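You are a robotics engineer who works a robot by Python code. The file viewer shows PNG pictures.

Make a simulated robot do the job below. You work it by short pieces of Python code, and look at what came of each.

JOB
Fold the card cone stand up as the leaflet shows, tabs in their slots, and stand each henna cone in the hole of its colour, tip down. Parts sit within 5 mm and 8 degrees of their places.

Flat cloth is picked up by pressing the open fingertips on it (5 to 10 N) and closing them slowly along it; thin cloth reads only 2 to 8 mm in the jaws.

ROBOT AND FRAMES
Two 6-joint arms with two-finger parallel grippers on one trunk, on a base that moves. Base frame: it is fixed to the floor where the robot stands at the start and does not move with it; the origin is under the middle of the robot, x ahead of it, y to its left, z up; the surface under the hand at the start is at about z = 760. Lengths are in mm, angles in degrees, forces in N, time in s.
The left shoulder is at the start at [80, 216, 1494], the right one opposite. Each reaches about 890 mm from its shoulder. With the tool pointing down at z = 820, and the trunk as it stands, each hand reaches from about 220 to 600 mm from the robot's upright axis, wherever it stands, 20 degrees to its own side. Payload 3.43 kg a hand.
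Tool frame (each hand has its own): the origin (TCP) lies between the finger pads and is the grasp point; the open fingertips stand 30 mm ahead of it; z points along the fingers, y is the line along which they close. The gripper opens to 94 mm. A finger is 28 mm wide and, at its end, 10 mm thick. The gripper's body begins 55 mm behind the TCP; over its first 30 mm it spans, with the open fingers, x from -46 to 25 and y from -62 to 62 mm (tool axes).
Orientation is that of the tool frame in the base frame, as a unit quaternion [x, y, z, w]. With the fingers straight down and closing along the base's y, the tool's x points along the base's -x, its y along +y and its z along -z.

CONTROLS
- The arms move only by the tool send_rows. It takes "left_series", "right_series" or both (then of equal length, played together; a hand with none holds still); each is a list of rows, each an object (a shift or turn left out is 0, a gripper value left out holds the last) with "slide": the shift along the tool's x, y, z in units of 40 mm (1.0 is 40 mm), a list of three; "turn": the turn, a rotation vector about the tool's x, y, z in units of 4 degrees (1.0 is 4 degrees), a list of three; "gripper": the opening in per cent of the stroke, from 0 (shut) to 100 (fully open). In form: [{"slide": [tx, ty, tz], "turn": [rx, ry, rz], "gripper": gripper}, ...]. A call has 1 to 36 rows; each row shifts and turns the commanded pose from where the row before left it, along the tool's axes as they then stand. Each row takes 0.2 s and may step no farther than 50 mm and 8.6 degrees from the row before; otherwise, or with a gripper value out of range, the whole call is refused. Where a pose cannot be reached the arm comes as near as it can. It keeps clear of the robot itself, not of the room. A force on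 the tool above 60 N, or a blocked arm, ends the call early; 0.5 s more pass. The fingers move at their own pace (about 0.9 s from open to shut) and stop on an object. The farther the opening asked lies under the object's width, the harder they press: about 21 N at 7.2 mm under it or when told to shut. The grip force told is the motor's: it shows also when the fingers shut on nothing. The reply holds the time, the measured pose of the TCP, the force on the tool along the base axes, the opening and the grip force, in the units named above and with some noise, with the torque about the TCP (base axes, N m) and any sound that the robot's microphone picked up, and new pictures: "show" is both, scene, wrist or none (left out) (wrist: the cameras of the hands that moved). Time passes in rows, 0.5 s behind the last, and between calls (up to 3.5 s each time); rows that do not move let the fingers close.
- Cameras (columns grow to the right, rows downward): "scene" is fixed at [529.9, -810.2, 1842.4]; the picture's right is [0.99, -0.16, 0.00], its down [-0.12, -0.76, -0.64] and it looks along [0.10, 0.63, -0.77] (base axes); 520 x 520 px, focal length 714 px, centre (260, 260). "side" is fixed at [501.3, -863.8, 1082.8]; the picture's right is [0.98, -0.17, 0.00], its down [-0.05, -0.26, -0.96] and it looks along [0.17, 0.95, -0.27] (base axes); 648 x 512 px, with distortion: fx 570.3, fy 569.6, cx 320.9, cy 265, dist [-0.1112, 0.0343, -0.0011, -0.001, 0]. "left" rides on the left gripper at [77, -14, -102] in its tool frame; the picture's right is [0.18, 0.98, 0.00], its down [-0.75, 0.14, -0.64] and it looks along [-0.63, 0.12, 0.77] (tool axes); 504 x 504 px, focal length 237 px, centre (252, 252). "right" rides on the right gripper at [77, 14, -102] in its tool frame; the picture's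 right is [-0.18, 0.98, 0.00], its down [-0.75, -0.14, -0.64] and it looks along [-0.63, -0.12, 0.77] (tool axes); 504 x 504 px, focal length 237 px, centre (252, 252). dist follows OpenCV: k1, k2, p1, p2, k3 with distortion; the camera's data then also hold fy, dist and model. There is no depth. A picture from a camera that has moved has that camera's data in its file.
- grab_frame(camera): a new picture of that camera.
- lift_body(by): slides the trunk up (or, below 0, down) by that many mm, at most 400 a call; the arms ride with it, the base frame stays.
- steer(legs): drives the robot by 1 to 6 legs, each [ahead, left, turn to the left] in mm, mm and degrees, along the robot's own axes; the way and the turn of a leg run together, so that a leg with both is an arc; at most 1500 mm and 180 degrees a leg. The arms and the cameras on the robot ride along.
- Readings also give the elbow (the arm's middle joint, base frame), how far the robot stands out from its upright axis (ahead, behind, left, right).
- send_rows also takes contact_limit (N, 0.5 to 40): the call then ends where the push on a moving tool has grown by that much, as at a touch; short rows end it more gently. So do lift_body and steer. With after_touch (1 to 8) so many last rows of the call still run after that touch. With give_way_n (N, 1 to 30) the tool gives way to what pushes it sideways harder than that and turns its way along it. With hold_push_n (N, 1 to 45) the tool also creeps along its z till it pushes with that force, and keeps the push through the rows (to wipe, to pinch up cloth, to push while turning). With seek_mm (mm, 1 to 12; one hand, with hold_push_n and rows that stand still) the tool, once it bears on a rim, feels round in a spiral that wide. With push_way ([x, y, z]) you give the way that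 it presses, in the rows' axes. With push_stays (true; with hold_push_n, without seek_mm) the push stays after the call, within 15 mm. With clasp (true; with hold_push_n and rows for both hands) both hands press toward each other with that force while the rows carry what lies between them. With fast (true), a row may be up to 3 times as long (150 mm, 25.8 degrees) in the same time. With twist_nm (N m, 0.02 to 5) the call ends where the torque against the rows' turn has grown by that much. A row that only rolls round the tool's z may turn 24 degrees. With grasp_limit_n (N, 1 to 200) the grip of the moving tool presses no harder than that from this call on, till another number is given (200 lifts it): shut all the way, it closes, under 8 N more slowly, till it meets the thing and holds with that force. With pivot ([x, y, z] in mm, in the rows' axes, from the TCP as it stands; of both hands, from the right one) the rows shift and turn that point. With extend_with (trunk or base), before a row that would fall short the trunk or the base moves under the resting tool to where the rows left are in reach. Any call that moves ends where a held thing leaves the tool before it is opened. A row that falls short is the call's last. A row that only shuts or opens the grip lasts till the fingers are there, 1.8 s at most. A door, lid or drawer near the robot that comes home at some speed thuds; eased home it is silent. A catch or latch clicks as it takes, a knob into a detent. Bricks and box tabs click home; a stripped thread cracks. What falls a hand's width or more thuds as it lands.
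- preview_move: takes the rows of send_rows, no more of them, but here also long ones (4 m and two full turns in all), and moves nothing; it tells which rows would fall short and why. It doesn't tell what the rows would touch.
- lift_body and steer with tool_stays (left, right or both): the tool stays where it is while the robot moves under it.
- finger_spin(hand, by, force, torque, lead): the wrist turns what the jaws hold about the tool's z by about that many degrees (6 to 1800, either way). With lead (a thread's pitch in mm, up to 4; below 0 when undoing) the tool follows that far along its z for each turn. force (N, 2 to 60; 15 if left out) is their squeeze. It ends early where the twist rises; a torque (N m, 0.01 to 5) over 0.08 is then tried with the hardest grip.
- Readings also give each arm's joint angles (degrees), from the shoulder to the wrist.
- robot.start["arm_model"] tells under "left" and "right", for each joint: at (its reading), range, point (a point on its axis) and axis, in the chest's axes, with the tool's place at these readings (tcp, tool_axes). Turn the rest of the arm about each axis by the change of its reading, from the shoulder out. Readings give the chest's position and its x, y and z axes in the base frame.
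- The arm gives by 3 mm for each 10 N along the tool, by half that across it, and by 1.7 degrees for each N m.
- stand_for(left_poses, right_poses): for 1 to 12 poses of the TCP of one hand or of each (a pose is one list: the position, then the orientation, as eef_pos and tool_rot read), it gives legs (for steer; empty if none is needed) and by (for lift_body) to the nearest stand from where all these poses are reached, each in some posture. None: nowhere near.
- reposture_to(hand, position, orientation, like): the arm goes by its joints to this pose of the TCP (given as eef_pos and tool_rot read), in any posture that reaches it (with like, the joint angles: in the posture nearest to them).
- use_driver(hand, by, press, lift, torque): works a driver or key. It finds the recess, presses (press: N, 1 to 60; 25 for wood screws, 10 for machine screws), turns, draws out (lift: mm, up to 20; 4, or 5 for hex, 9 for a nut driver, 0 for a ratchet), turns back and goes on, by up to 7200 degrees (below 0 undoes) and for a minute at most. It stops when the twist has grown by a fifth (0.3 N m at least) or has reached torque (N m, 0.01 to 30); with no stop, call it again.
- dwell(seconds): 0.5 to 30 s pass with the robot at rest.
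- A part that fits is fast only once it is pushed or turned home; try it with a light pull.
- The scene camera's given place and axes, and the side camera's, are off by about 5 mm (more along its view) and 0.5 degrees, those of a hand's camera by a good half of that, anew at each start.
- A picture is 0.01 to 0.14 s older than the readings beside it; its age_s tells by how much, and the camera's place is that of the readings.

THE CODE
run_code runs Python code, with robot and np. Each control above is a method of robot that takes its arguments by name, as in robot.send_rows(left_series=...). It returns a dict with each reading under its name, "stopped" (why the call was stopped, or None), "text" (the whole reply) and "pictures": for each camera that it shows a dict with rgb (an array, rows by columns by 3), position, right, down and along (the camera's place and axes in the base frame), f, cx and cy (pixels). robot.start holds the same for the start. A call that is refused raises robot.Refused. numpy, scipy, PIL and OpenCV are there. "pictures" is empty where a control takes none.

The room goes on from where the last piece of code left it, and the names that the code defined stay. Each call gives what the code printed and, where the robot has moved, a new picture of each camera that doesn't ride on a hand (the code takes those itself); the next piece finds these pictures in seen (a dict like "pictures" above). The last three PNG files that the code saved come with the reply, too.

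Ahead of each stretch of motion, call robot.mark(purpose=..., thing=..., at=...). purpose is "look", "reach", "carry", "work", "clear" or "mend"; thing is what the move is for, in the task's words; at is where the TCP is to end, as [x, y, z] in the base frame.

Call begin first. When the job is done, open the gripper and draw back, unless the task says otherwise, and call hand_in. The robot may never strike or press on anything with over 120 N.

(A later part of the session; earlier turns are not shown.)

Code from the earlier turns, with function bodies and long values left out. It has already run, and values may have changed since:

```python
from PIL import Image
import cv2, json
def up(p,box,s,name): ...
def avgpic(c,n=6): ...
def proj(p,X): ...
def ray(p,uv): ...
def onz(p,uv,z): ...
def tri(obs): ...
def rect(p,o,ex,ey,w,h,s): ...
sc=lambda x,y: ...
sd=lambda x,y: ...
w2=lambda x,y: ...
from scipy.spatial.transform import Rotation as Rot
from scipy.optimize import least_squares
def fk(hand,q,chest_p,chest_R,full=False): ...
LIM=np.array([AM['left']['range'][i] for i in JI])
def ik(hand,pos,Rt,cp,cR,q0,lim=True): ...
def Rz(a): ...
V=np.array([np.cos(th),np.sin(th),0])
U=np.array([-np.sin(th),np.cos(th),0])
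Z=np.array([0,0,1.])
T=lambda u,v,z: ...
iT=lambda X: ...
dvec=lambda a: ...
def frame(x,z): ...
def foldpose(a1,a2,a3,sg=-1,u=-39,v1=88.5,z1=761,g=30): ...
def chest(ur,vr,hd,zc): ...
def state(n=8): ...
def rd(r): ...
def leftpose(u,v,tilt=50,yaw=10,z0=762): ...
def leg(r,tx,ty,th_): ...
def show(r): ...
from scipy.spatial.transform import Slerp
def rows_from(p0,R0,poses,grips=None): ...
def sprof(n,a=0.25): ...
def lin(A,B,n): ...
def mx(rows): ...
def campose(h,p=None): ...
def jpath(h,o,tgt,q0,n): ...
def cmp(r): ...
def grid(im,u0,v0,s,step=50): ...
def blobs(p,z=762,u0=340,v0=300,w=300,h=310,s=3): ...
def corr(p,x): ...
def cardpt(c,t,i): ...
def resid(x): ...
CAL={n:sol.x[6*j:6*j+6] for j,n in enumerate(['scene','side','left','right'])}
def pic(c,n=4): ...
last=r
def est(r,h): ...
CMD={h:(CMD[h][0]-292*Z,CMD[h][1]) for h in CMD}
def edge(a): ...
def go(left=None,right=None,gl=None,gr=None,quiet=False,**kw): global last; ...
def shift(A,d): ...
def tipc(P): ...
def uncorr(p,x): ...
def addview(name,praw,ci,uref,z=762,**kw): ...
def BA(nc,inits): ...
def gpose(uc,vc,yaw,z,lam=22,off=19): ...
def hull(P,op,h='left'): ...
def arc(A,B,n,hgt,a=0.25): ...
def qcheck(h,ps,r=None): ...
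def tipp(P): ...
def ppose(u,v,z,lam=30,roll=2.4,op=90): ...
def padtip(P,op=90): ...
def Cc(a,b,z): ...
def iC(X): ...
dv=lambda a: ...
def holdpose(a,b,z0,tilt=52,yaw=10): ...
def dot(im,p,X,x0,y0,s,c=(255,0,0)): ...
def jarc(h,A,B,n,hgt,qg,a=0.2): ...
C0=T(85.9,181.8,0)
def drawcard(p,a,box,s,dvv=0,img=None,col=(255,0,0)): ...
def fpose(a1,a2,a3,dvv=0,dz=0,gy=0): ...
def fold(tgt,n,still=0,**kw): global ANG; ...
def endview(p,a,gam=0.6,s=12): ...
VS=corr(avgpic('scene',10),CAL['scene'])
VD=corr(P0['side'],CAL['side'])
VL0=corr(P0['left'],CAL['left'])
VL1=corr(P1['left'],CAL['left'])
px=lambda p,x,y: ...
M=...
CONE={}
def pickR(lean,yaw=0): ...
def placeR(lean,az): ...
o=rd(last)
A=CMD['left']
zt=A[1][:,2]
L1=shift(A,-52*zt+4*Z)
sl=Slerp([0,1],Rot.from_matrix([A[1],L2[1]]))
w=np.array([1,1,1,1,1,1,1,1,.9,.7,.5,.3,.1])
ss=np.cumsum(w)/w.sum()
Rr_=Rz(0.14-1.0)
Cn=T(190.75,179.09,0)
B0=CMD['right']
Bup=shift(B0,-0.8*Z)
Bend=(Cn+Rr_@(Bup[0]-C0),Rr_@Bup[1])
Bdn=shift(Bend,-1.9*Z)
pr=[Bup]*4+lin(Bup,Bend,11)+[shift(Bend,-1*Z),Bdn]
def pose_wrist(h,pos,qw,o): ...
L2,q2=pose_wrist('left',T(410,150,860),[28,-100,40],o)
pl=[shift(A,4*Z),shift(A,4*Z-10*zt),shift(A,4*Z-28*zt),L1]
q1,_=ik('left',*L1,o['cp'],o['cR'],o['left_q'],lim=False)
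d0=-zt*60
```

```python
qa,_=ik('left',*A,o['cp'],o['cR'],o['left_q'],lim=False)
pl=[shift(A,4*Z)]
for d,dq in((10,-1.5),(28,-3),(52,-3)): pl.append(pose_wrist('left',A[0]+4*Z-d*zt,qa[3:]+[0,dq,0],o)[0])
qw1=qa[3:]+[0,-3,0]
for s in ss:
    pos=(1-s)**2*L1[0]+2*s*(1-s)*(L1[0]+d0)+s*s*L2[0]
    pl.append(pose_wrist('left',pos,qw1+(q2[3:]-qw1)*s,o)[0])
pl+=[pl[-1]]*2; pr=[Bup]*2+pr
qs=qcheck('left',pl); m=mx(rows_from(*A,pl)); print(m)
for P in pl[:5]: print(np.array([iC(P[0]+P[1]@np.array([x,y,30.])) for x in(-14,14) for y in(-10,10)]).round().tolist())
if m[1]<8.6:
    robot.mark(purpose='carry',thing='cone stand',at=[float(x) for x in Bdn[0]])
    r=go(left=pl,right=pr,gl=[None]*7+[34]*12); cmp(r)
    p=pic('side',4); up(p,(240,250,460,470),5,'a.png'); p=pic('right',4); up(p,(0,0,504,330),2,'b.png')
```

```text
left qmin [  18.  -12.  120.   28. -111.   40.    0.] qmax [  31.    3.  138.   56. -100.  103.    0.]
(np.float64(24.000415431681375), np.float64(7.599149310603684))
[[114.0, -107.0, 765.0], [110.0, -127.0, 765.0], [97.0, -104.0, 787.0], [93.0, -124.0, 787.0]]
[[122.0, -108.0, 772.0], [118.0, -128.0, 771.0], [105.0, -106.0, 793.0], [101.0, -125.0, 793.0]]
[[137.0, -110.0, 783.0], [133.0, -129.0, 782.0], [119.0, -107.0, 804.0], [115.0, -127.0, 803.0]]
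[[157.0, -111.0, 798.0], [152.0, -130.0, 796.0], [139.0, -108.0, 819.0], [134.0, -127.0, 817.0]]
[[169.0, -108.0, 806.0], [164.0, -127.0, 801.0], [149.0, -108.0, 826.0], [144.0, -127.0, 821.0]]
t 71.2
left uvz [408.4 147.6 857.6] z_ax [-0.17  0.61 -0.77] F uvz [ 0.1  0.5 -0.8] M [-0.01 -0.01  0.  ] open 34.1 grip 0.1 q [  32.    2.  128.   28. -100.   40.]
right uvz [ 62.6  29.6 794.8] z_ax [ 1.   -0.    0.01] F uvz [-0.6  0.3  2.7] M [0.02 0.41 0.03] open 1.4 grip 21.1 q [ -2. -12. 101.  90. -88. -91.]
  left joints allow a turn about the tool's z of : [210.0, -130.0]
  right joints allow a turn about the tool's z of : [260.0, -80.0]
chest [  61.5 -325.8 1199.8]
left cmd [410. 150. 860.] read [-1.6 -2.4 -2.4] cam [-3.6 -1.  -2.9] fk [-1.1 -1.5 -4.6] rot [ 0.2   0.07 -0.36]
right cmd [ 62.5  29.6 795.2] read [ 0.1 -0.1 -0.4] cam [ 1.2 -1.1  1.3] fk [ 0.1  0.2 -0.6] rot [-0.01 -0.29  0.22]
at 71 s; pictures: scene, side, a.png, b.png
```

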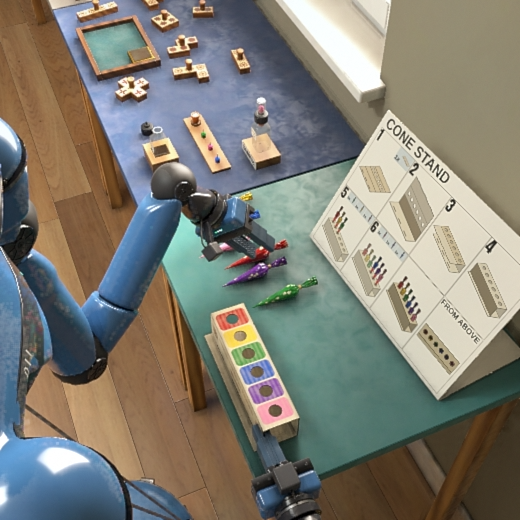

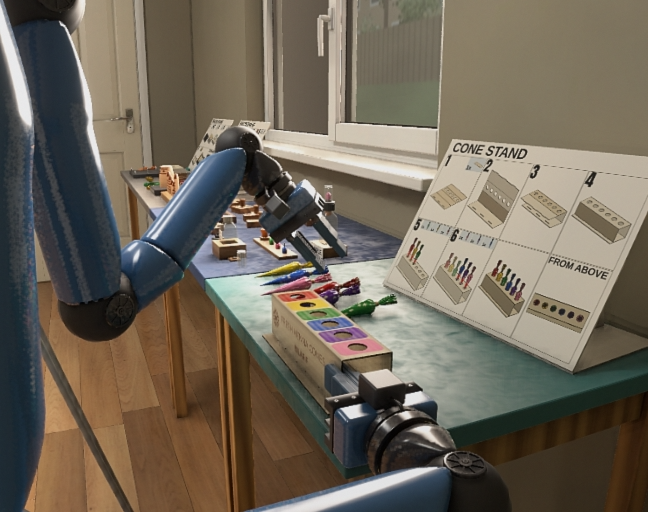

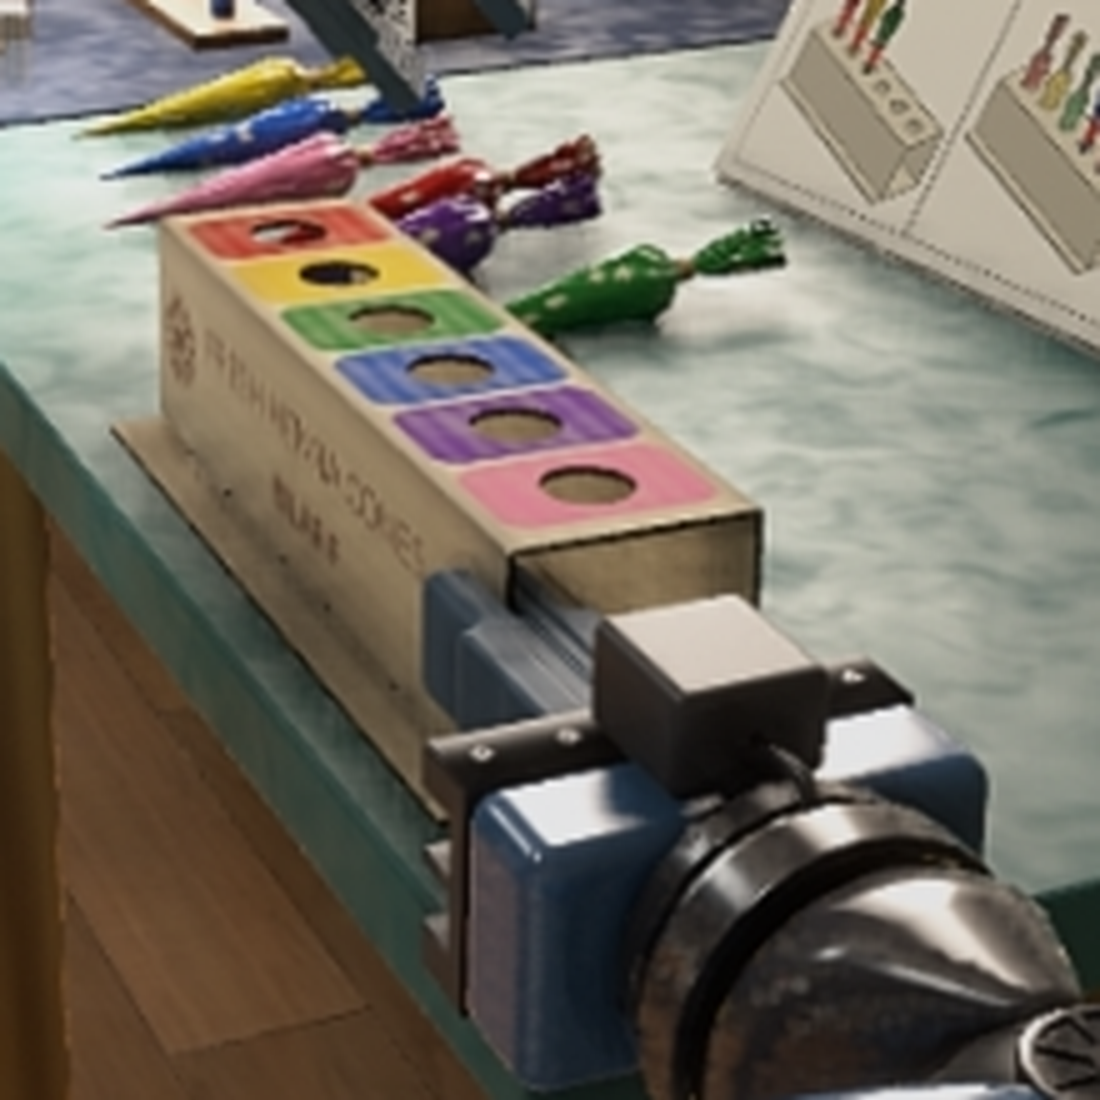

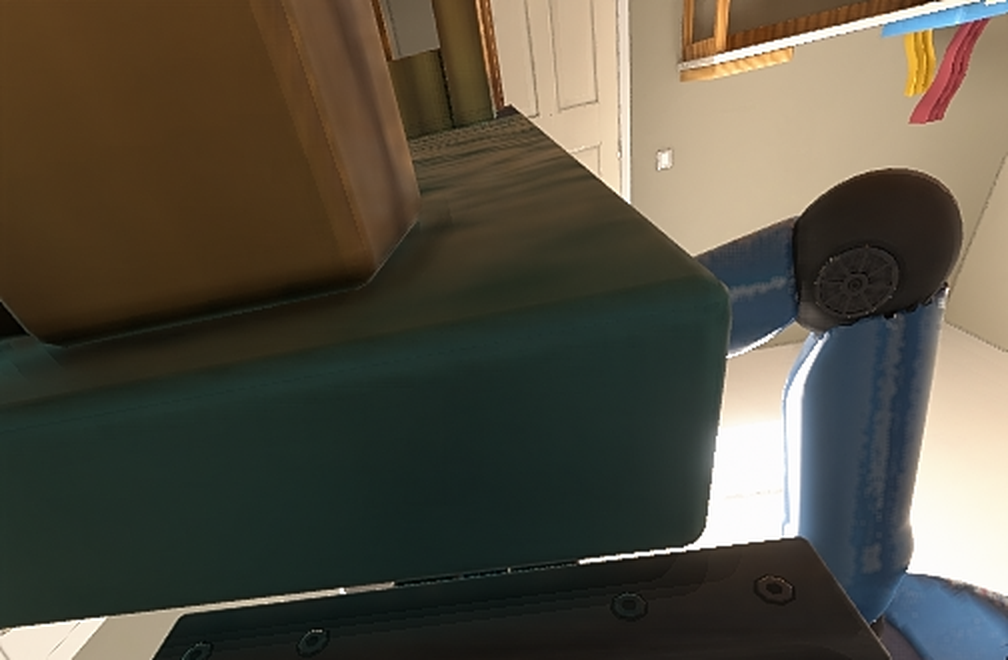

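```python
B=CMD['right']; B1=shift(B,-45*U); B2=(T(-80,115,800),Rz(-4)@B[1])
pr=[B,B,B,shift(B,-6*U),shift(B,-22*U),B1]
w=np.array([1,1,1,1,.8,.5,.2]); s2=np.cumsum(w)/w.sum(); sl=Slerp([0,1],Rot.from_matrix([B[1],B2[1]]))
for s in s2: pr.append(((1-s)**2*B1[0]+2*s*(1-s)*(B1[0]-70*U)+s*s*B2[0],sl(min(s,1)).as_matrix()))
qs=qcheck('right',pr); print(mx(rows_from(*B,pr)))
assert qs[:,4].min()>-114
robot.mark(purpose='clear',thing='cone stand',at=[float(x) for x in B2[0]])
r=go(right=pr,gr=14)
robot.mark(purpose='reach',thing='red cone',at=[float(x) for x in T(444,219,795)])
r=robot.lift_body(by=140,tool_stays='left'); last=r; show(r)
CMD['right']=est(r,'right'); CMD['left']=est(r,'left')
p=pic('left',6); up(p,(0,0,504,330),2,'a.png'); PLc=p
```

```text
right qmin [  -2.  -12.   87.   90. -107.  -91.    0.] qmax [ 21.   3. 101.  90. -88. -90.   0.]
(np.float64(25.205148089674886), np.float64(0.727272727272732))
t 74.4
left uvz [408.4 147.7 857.4] z_ax [-0.17  0.61 -0.77] F uvz [-0.   0.6  0.1] M [-0.01  0.02  0.01] open 34.1 grip 0.1 q [  32.    2.  128.   28. -100.   40.]
right uvz [-79.6 115.7 799. ] z_ax [1.   0.07 0.  ] F uvz [ 0.1 -0.9  0.1] M [0.03 0.02 0.  ] open 13.3 grip 0.0 q [  21.    3.   86.   90. -107.  -91.]
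  right joints allow a turn about the tool's z of : [260.0, -80.0]
chest [  61.5 -325.6 1199.8]
t 77.1
left uvz [408.8 147.9 857.1] z_ax [-0.17  0.61 -0.77] F uvz [ 0.4 -0.2 -0.1] M [-0.03 -0.04  0.03] open 34.1 grip 0.1 q [ 32.  -6. 109.  29. -76.  28.]
right uvz [-78.7 114.5 939.8] z_ax [1.   0.07 0.  ] F uvz [ 0.8 -0.3  0.5] M [ 0.   -0.02 -0.01] open 13.3 grip 0.0 q [  20.    3.   86.   90. -107.  -91.]
chest [  61.7 -326.5 1343.3]
at 77 s; pictures: scene, side, a.png
```

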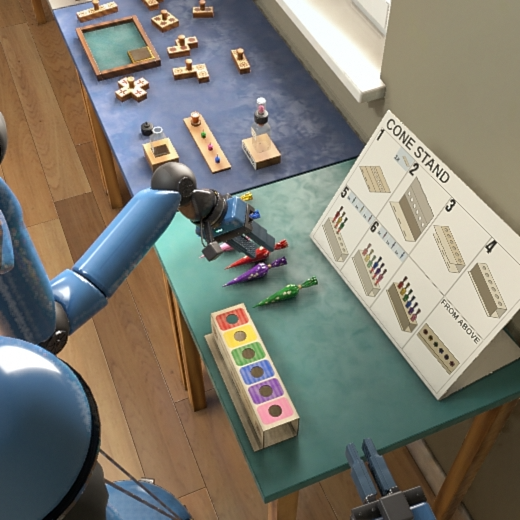

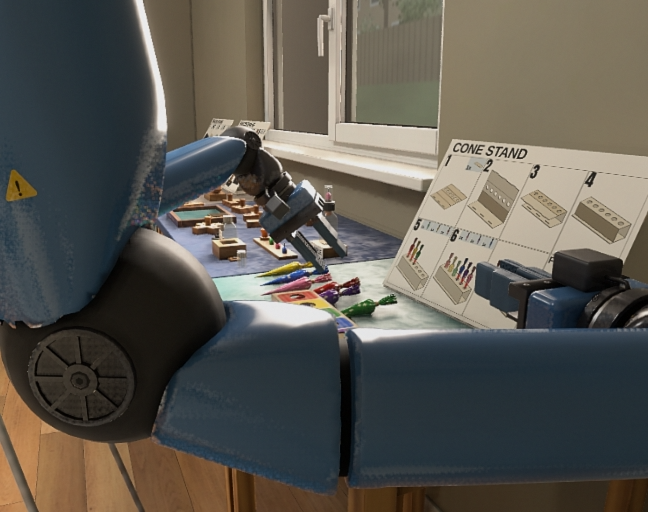

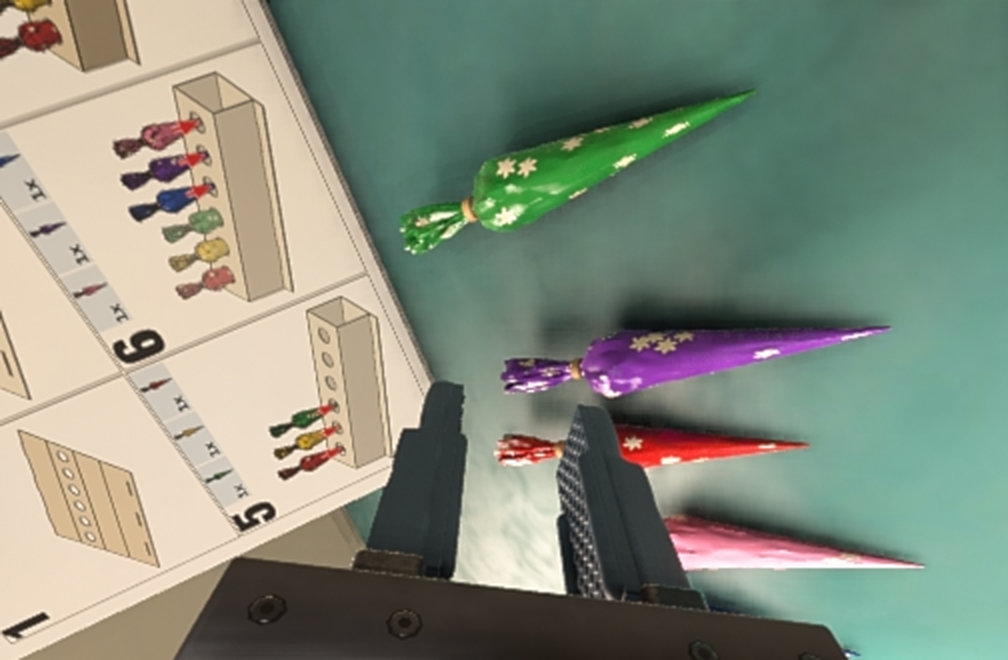

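```python
def holes_top(p,z=822.4,show_=None):
    s=3; im=rect(p,T(330,110,z),-U,-V,280,100,s).astype(float); out=[]
    if show_: Image.fromarray(grid(im.astype(np.uint8),330,110,s,20)).save(show_)
    mxc=im.max(2); 
    for u in HU.values():
        x=int((330-u)*s); y=int((110-59)*s); w=16*s; sub=im[y-w:y+w,x-w:x+w]
        yy,xx=np.mgrid[-w:w,-w:w]; rr=np.hypot(xx,yy)/s
        cin=np.median(sub[rr<6],0); cout=np.median(sub[(rr>14)&(rr<16)],0); d=cin-cout
        a=np.clip((sub-cout)@d/(d@d),0,1); m=(a>0.5)&(rr<15.5)
        out.append((u-xx[m].mean()/s,59-yy[m].mean()/s,m.sum()/s/s))
    return np.array(out)
HU=dict(red=285.75,yellow=247.75,green=209.75,blue=171.75,purple=133.75,pink=95.75)
HS=holes_top(pic('scene',10),show_='b.png'); print(HS)
def cone_grasp(c,along=23,zt=11):
    d=CONE[c]; tip=T(*d['tip']); nk=T(*d['neck']); ax=T(*d['end'])-tip; yaw=np.degrees(np.arctan2(ax@U,ax@V))
    a=Rz(yaw)@dvec(8.1); g=nk+along*a; g[2]=776.3+along*a[2]
    Rr=pickR(0,yaw); return (g+(30-zt)*Z,Rr),a
def wristpath(h,A,B,n,qg,posf=None,a=0.25):
    o=rd(last); qa,_=ik(h,*A,o['cp'],o['cR'],o[h+'_q'],lim=False); qb,e=ik(h,*B,o['cp'],o['cR'],np.array(qg,float),lim=False); out=[]
    for s in sprof(n,a):
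        pos=A[0]+(B[0]-A[0])*s if posf is None else posf(s)
        out.append((pos,fk(h,qa+(qb-qa)*s,o['cp'],o['cR'])[1]))
    return out
def bez(*P):
    def f(s):
        Q=list(P)
        while len(Q)>1: Q=[(1-s)*a+s*b for a,b in zip(Q,Q[1:])]
        return Q[0]
    return f
Gp,ax=cone_grasp('red'); print(iT(Gp[0]))
A=CMD['left']; Pre=shift(Gp,28*Z)
ps=wristpath('left',A,Pre,14,[20,22,70,0,-92,-20],bez(A[0],(A[0]+Pre[0])/2+10*Z,Pre[0]+25*Z,Pre[0]))
qcheck('left',ps); m=mx(rows_from(*A,ps)); print(m,np.round([hull(P,34)[:,2].min() for P in ps]))
if m[1]<8.6:
    r=go(left=ps,gl=30); cmp(r)
    p=pic('left',6); up(p,(60,0,460,300),2.5,'a.png')
    Image.fromarray(grid(rect(p,T(510,260,777),-U,-V,130,180,6),510,260,6,20)).save('c.png')
```

```text
[[285.5   58.05 343.56]
 [247.37  58.35 374.56]
 [209.42  58.52 374.56]
 [171.21  58.51 361.78]
 [133.3   58.68 370.67]
 [ 95.06  58.77 357.44]]
[443.33 220.86 798.54]
left qmin [ 20.  -5.  75.   0. -98. -18.   0.] qmax [ 31.  23. 109.  28. -77.  27.   0.]
(np.float64(11.152213256190304), np.float64(6.712900507820321)) [815. 814. 814. 813. 812. 812. 811. 810. 808. 806. 803. 799. 797. 797.]
t 80.2
left uvz [443.1 221.3 826.6] z_ax [ 0. -0. -1.] F uvz [ 0.2 -0.4  0.2] M [ 0.   -0.02 -0.02] open 30.1 grip 0.1 q [ 20.  23.  75.  -0. -98. -18.]
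right uvz [-78.7 114.7 940.3] z_ax [1.   0.07 0.  ] F uvz [-0.5 -0.3 -0.6] M [ 0.02 -0.02  0.  ] open 13.3 grip 0.0 q [  20.    3.   86.   90. -107.  -91.]
  left joints allow a turn about the tool's z of : [150.0, -190.0]
chest [  61.8 -326.4 1343.2]
left cmd [443.3 220.9 826.5] read [-0.2  0.4  0.1] cam [-0.7 -0.5  1.1] fk [1.1 0.  1.9] rot [-0.32  0.06  0.17]
right cmd [-78.6 114.2 940.1] read [-0.1  0.5  0.2] cam [ 0.3  0.4 -0.2] fk [-0.2 -0.5  1.2] rot [0.04 0.03 0.04]
at 80 s; pictures: scene, side, b.png, a.png, c.png
```

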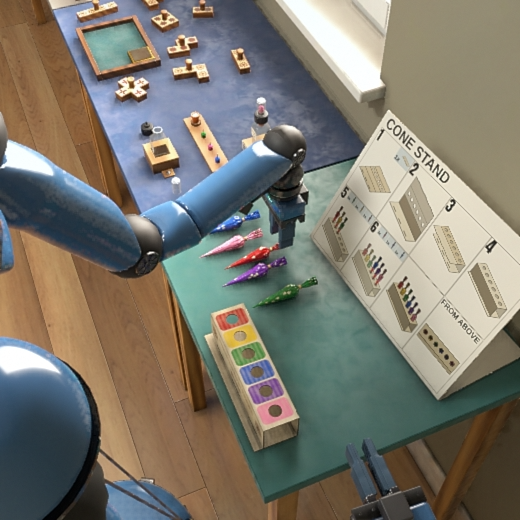

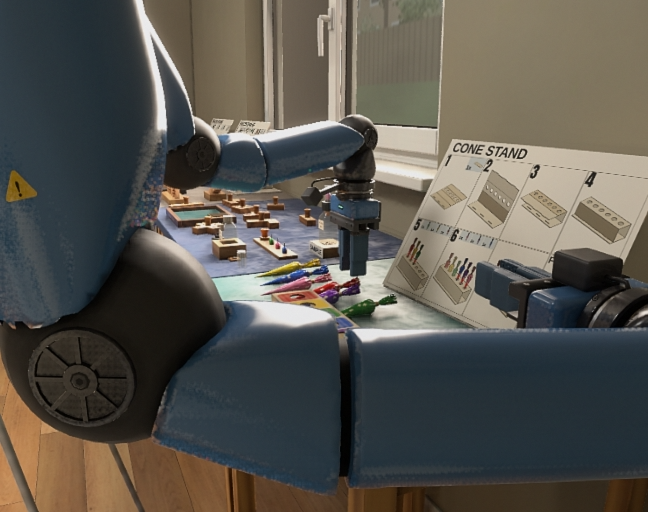

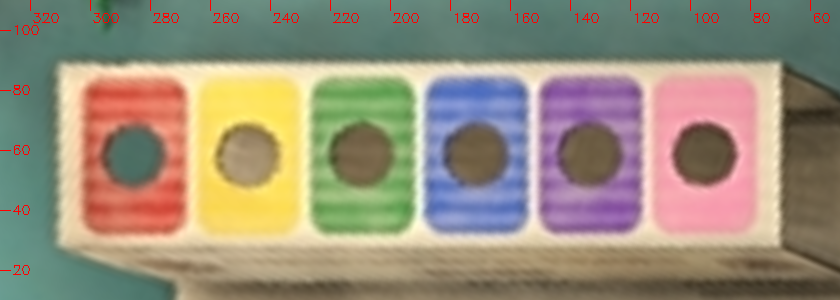

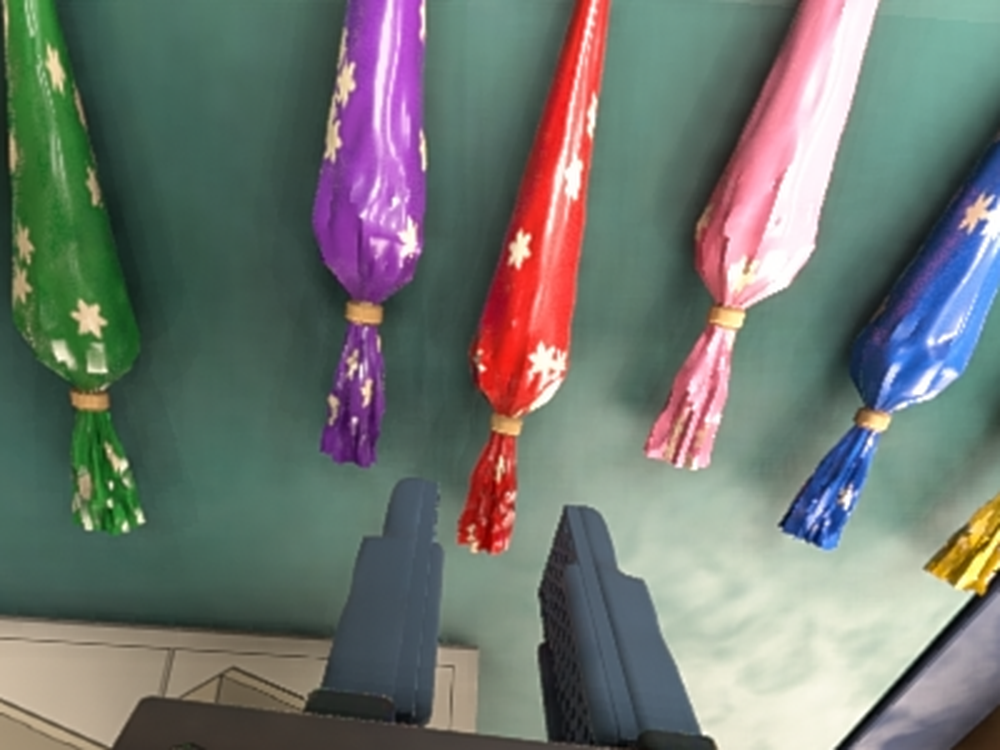

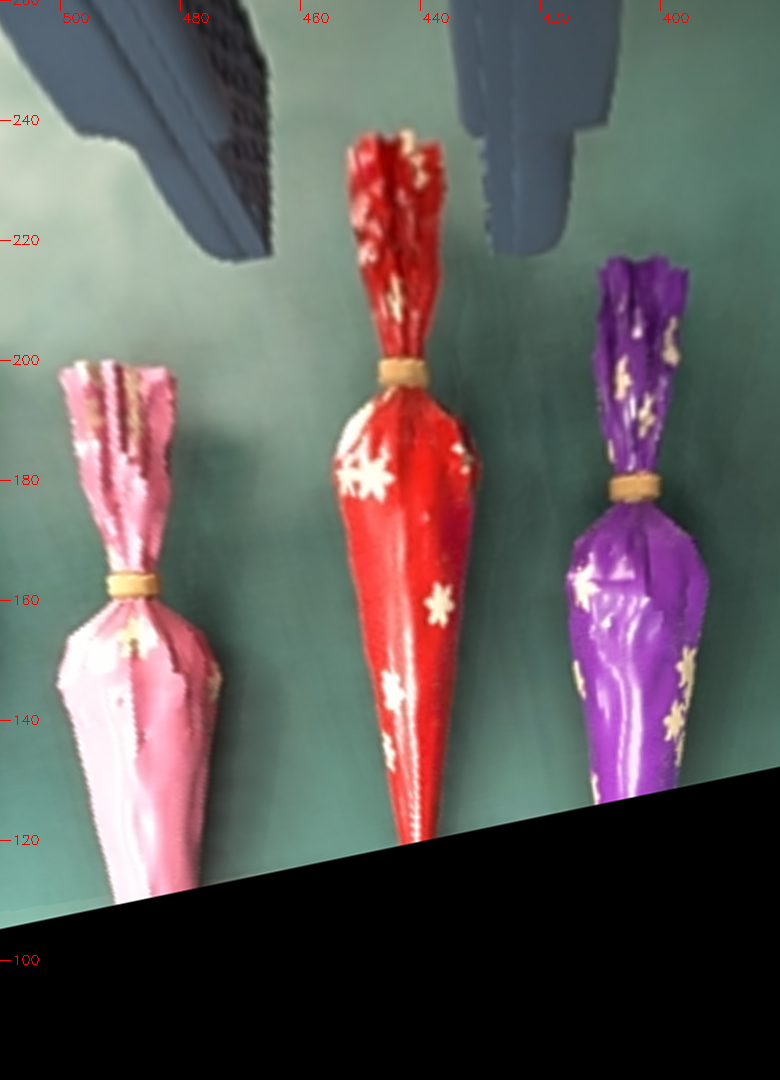

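```python
ps=lin(CMD['left'],Gp,5)+[Gp,Gp]
r=go(left=ps,gl=[30]*5+[0,0],grasp_limit_n=12)
p=pic('left',6); PG0=p; up(p,(130,0,400,300),3.5,'a.png')
```

```text
t 83.0
left uvz [443.8 220.4 797.6] z_ax [ 0.01 -0.   -1.  ] F uvz [-0.2  0.6 -0.1] M [-0.01 -0.01 -0.02] open 15.6 grip 11.1 q [ 20.  23.  70.  -0. -93. -18.]
right uvz [-78.7 114.6 940.3] z_ax [1.   0.07 0.  ] F uvz [0.5 0.3 0.4] M [-0.01 -0.   -0.01] open 13.3 grip 0.1 q [  20.    3.   86.   90. -107.  -91.]
  left_mean force : [0.02, 0.08, 0.05]
  right_mean force : [-0.14, -0.29, 0.2]
  left joints allow a turn about the tool's z of : [150.0, -190.0]
chest [  61.8 -326.5 1343.2]
at 83 s; pictures: scene, side, a.png
```

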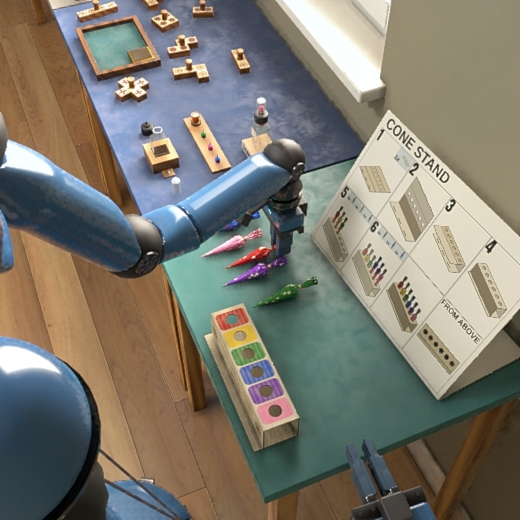

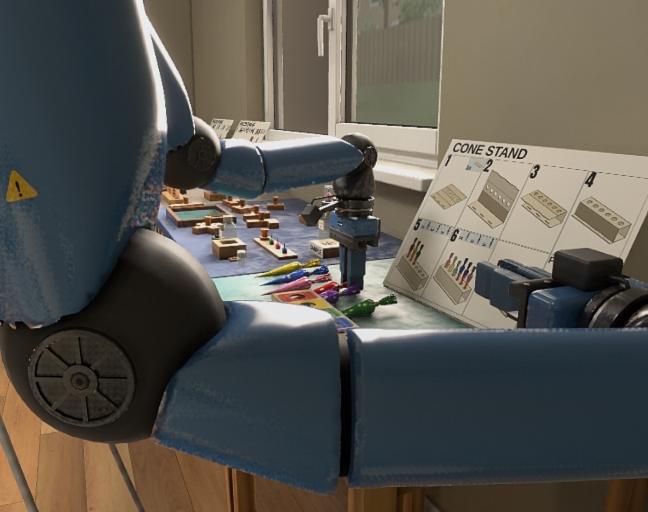

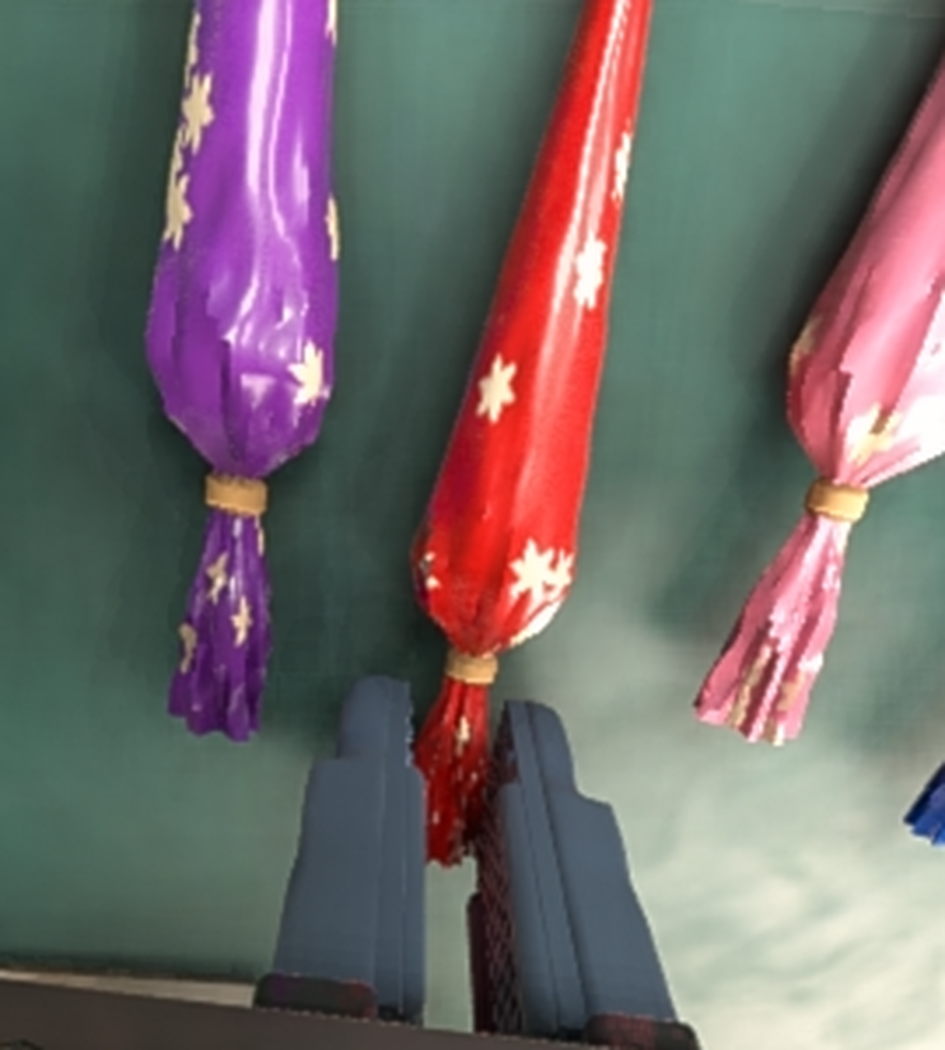

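```python
def inhand(c,G):
    d=CONE[c]; a=T(*d['end'])-T(*d['tip']); yaw=np.degrees(np.arctan2(a@U,a@V)); a=Rz(yaw)@dvec(8.1)
    nk=T(d['neck'][0],d['neck'][1],776.3); nt=G[1].T@(nk-G[0]); dt=G[1].T@(-a)
    nt[1]=0+23*dt[1]
    return nt+101*dt,dt
def placepose(tip_t,d_t,tipw,az):
    f=np.array([0,0,1.])-d_t*d_t[2]; f/=np.linalg.norm(f)
    Fw=Rz(az)@V; Rr=np.c_[-Z,Fw,np.cross(-Z,Fw)]@np.c_[d_t,f,np.cross(d_t,f)].T
    return tipw-Rr@tip_t,Rr
def carry(G,tip_t,d_t,hole,az,n,hz=14,mid=860):
    Pp=placepose(tip_t,d_t,T(hole[0],hole[1],822.4+hz),az)
    o=rd(last); qa,_=ik('left',*G,o['cp'],o['cR'],o['left_q'],lim=False); qb,e=ik('left',*Pp,o['cp'],o['cR'],np.array([-40,-25,115,-85,-65,90.]),lim=False)
    t0=G[0]+G[1]@tip_t; t1=Pp[0]+Pp[1]@tip_t
    f=bez(t0,t0+Z*60,np.r_[t0[:2],mid+10],np.r_[t1[:2],mid+10],t1+Z*10,t1)
    sl=Slerp([0,1],Rot.from_matrix([G[1],Pp[1]])); out=[]
    sp=sprof(n,0.15); so=np.r_[0,sprof(n-1,0.2)]
    for s,s_ in zip(sp,so):
        Rr=sl(min(s_,1)).as_matrix(); out.append((f(s)-Rr@tip_t,Rr))
    return out
TIP,DT=inhand('red',Gp); print(TIP,DT)
CP=carry(Gp,TIP,DT,HS[0],25,18); qs=qcheck('left',CP); print(qs[:,:6].round()); print(mx(rows_from(*Gp,CP)))
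for P in CP: print(iT(P[0]+P[1]@TIP).round(),iT(P[0]).round(),hull(P,16)[:,2].min().round())
print(robot.preview_move(left_series=rows_from(*Gp,CP+[shift(CP[-1],-Z*37),shift(CP[-1],-Z*74)]))['text'])
```

```text
[122.76   0.    36.47] [0.99 0.   0.14]
left qmin [-40. -36.  70. -81. -99. -18.   0.] qmax [ 20.  23. 138.   1. -56.  86.   0.]
[[ 20.  23.  70.   0. -93. -18.]
 [ 20.  23.  74.   0. -95. -18.]
 [ 20.  21.  80.   0. -97. -18.]
 [ 20.  18.  89.   1. -99. -16.]
 [ 19.  13.  99.   1. -98. -15.]
 [ 19.   9. 108.   1. -97. -12.]
 [ 17.   5. 116.   0. -94.  -9.]
 [ 15.  -1. 123.  -1. -90.  -6.]
 [ 11.  -6. 129.  -4. -85.  -1.]
 [  6. -12. 134.  -9. -78.   4.]
 [  1. -18. 136. -15. -70.  12.]
 [ -6. -24. 138. -25. -63.  23.]
 [-14. -29. 137. -37. -58.  37.]
 [-22. -32. 135. -52. -56.  53.]
 [-30. -35. 132. -66. -58.  69.]
 [-36. -36. 129. -75. -61.  79.]
 [-39. -36. 127. -80. -64.  84.]
 [-40. -36. 126. -81. -65.  86.]]
(np.float64(27.89772741228585), np.float64(6.203957080462885))
[440.  98. 766.] [443. 221. 802.] 772.0
[440.  98. 776.] [443. 220. 815.] 784.0
[439.  98. 793.] [443. 218. 837.] 806.0
[434.  97. 809.] [440. 213. 862.] 830.0
[426.  94. 823.] [433. 205. 888.] 854.0
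[414.  91. 835.] [422. 194. 910.] 876.0
[399.  87. 844.] [407. 182. 930.] 896.0
[382.  83. 850.] [390. 168. 946.] 912.0
[363.  78. 854.] [371. 153. 958.] 925.0
[344.  73. 856.] [351. 136. 967.] 935.0
[327.  69. 856.] [333. 120. 973.] 942.0
[312.  65. 854.] [316. 104. 976.] 939.0
[300.  62. 851.] [302.  88. 977.] 926.0
[292.  60. 847.] [291.  73. 975.] 913.0
[287.  58. 843.] [284.  59. 971.] 898.0
[286.  58. 839.] [280.  49. 967.] 886.0
[286.  58. 837.] [278.  43. 964.] 879.0
[286.  58. 836.] [278.  41. 963.] 877.0
every row is in reach
at 83 s; pictures: scene, side
```

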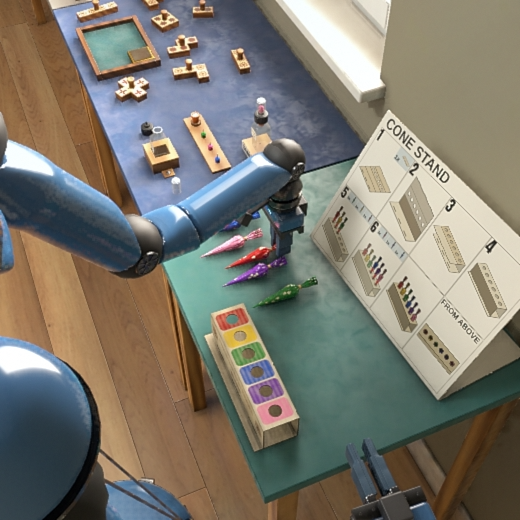

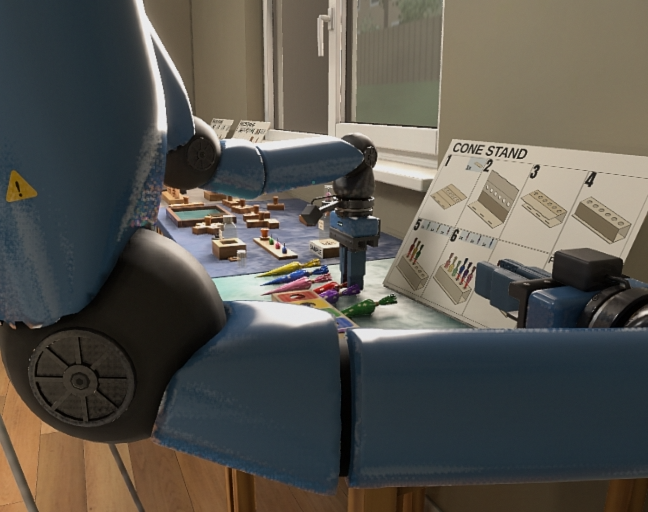

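```python
def toolpt(p,X,h='left'):
    P=campose(h,uncorr(p,CAL[h])); return P[0]+P[1]@np.asarray(X,float)
def overlay(p,tip_t,d_t,box=(130,0,400,300),s=3.0):
    im=cv2.resize(p['rgb'][box[1]:box[3],box[0]:box[2]],None,fx=s,fy=s,interpolation=cv2.INTER_CUBIC)
    for l,rad in((30,4.7),(50,7.4),(70,10.2),(85,12.3),(101,4.2)):
        for y in(-rad,0,rad): dot(im,p,toolpt(p,tip_t-l*d_t+[0,y,0]),box[0],box[1],s,(0,255,255))
    return im
robot.mark(purpose='carry',thing='red cone',at=[float(x) for x in CP[-1][0]-73*Z])
r=go(left=CP[:4])
p=pic('left',4); Image.fromarray(np.hstack([overlay(PG0,TIP,DT,(190,0,350,280),3.5),overlay(p,TIP,DT,(190,0,350,280),3.5)])).save('a.png')
```

```text
t 84.4
left uvz [440.7 212.9 861. ] z_ax [ 0.03  0.14 -0.99] F uvz [-0.1  0.4  0.2] M [-0.01  0.06  0.01] open 15.6 grip 11.1 q [ 20.  18.  90.   1. -99. -17.]
right uvz [-78.6 114.9 940.2] z_ax [1.   0.07 0.  ] F uvz [-0.   0.5  0. ] M [-0.01  0.01  0.  ] open 13.3 grip 0.1 q [  20.    3.   86.   90. -107.  -91.]
  left joints allow a turn about the tool's z of : [150.0, -180.0]
chest [  61.9 -326.  1343.2]
at 84 s; pictures: scene, side, a.png
```

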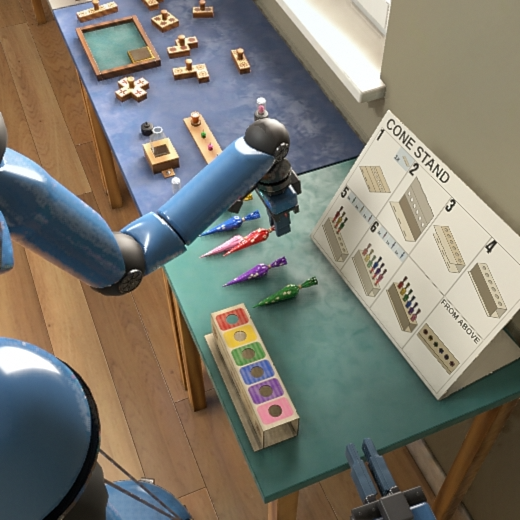

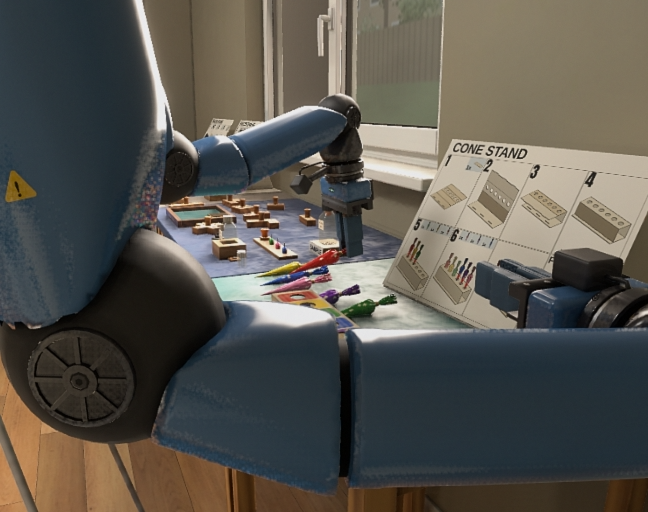

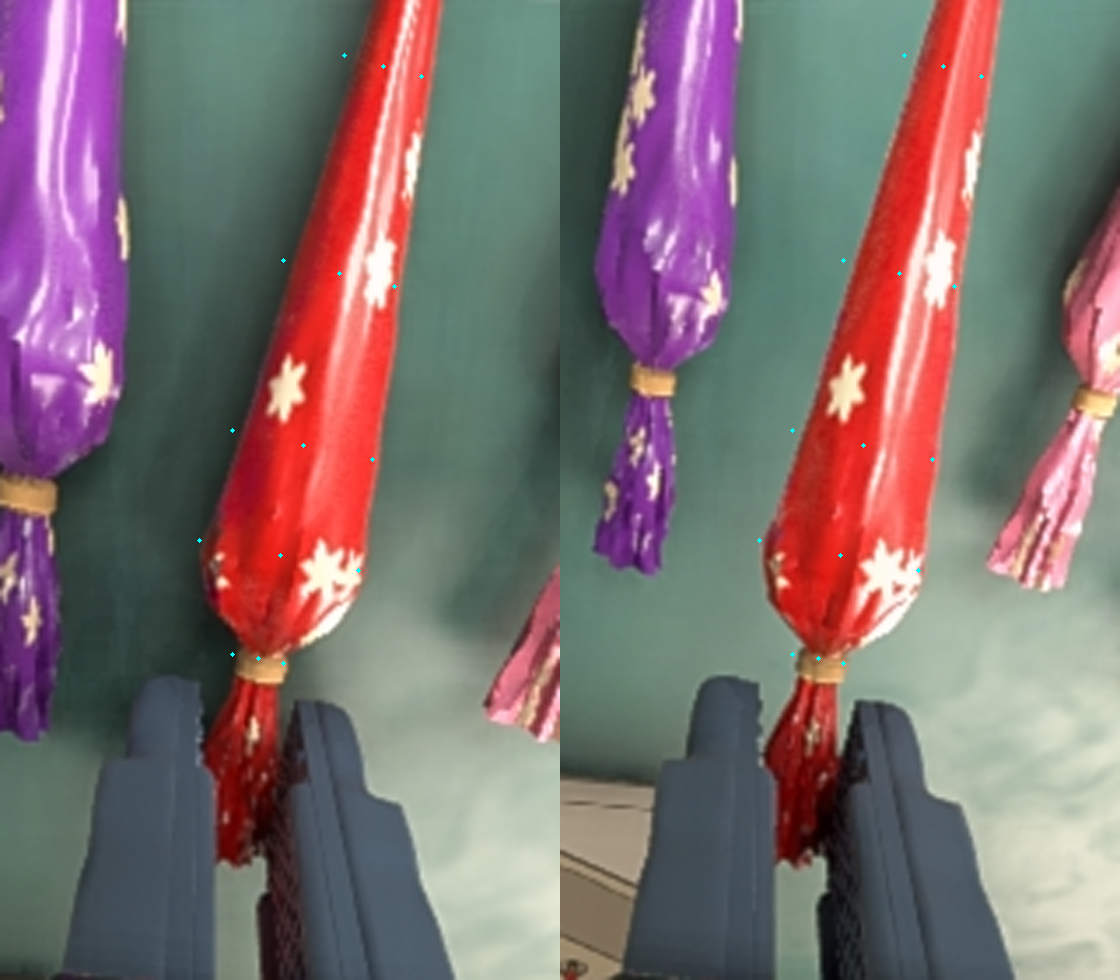

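```python
TIP2=TIP+[0,1.6,0]; DT2=DT+[0,0.01,0]; DT2/=np.linalg.norm(DT2)
CP2=carry(Gp,TIP2,DT2,HS[0],25,18)
ps=CP2[4:]; ps=[lin(CP[3],ps[0],2)[0]]+ps
r=go(left=ps); cmp(r)
p=pic('left',4); Image.fromarray(overlay(p,TIP2,DT2,(100,0,450,300),3)).save('a.png')
def mark_pts(p,pts,box,s,col=(0,255,255)):
    im=cv2.resize(p['rgb'][box[1]:box[3],box[0]:box[2]],None,fx=s,fy=s,interpolation=cv2.INTER_CUBIC)
    for X in pts: dot(im,p,X,box[0],box[1],s,col)
    return im
P=est(r,'left'); tw=P[0]+P[1]@TIP2; print(iT(tw))
pts=[tw,tw+101*Z,T(*HS[0][:2],822.4)]
Image.fromarray(mark_pts(pic('side',6),pts,(240,180,370,330),7)).save('b.png')
Image.fromarray(mark_pts(pic('scene',6),pts,(170,230,300,370),7)).save('c.png')
```

```text
t 87.9
left uvz [276.1  40.8 963. ] z_ax [ 0.42  0.9  -0.14] F uvz [-0.2  1.1 -0.2] M [0.01 0.01 0.06] open 15.6 grip 11.3 q [-40. -36. 126. -81. -65.  87.]
right uvz [-78.9 114.5 940.1] z_ax [1.   0.07 0.  ] F uvz [-0.3 -0.2  0.1] M [0.   0.   0.02] open 13.3 grip 0.0 q [  20.    3.   86.   90. -107.  -91.]
  left joints allow a turn about the tool's z of : [250.0, -80.0]
chest [  61.7 -326.6 1343.2]
left cmd [277.2  41.2 963.1] read [-1.1 -0.3 -0.1] cam [-2.5 -1.1 -1. ] fk [-0.3 -1.1  1. ] rot [-0.08 -0.13  0.02]
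right cmd [-78.6 114.2 940.1] read [-0.3  0.4 -0. ] cam [ 0.1  0.3 -0.4] fk [-0.2 -0.7  0.8] rot [0.04 0.03 0.03]
[284.38  57.36 836.39]
at 88 s; pictures: scene, side, a.png, b.png, c.png
```

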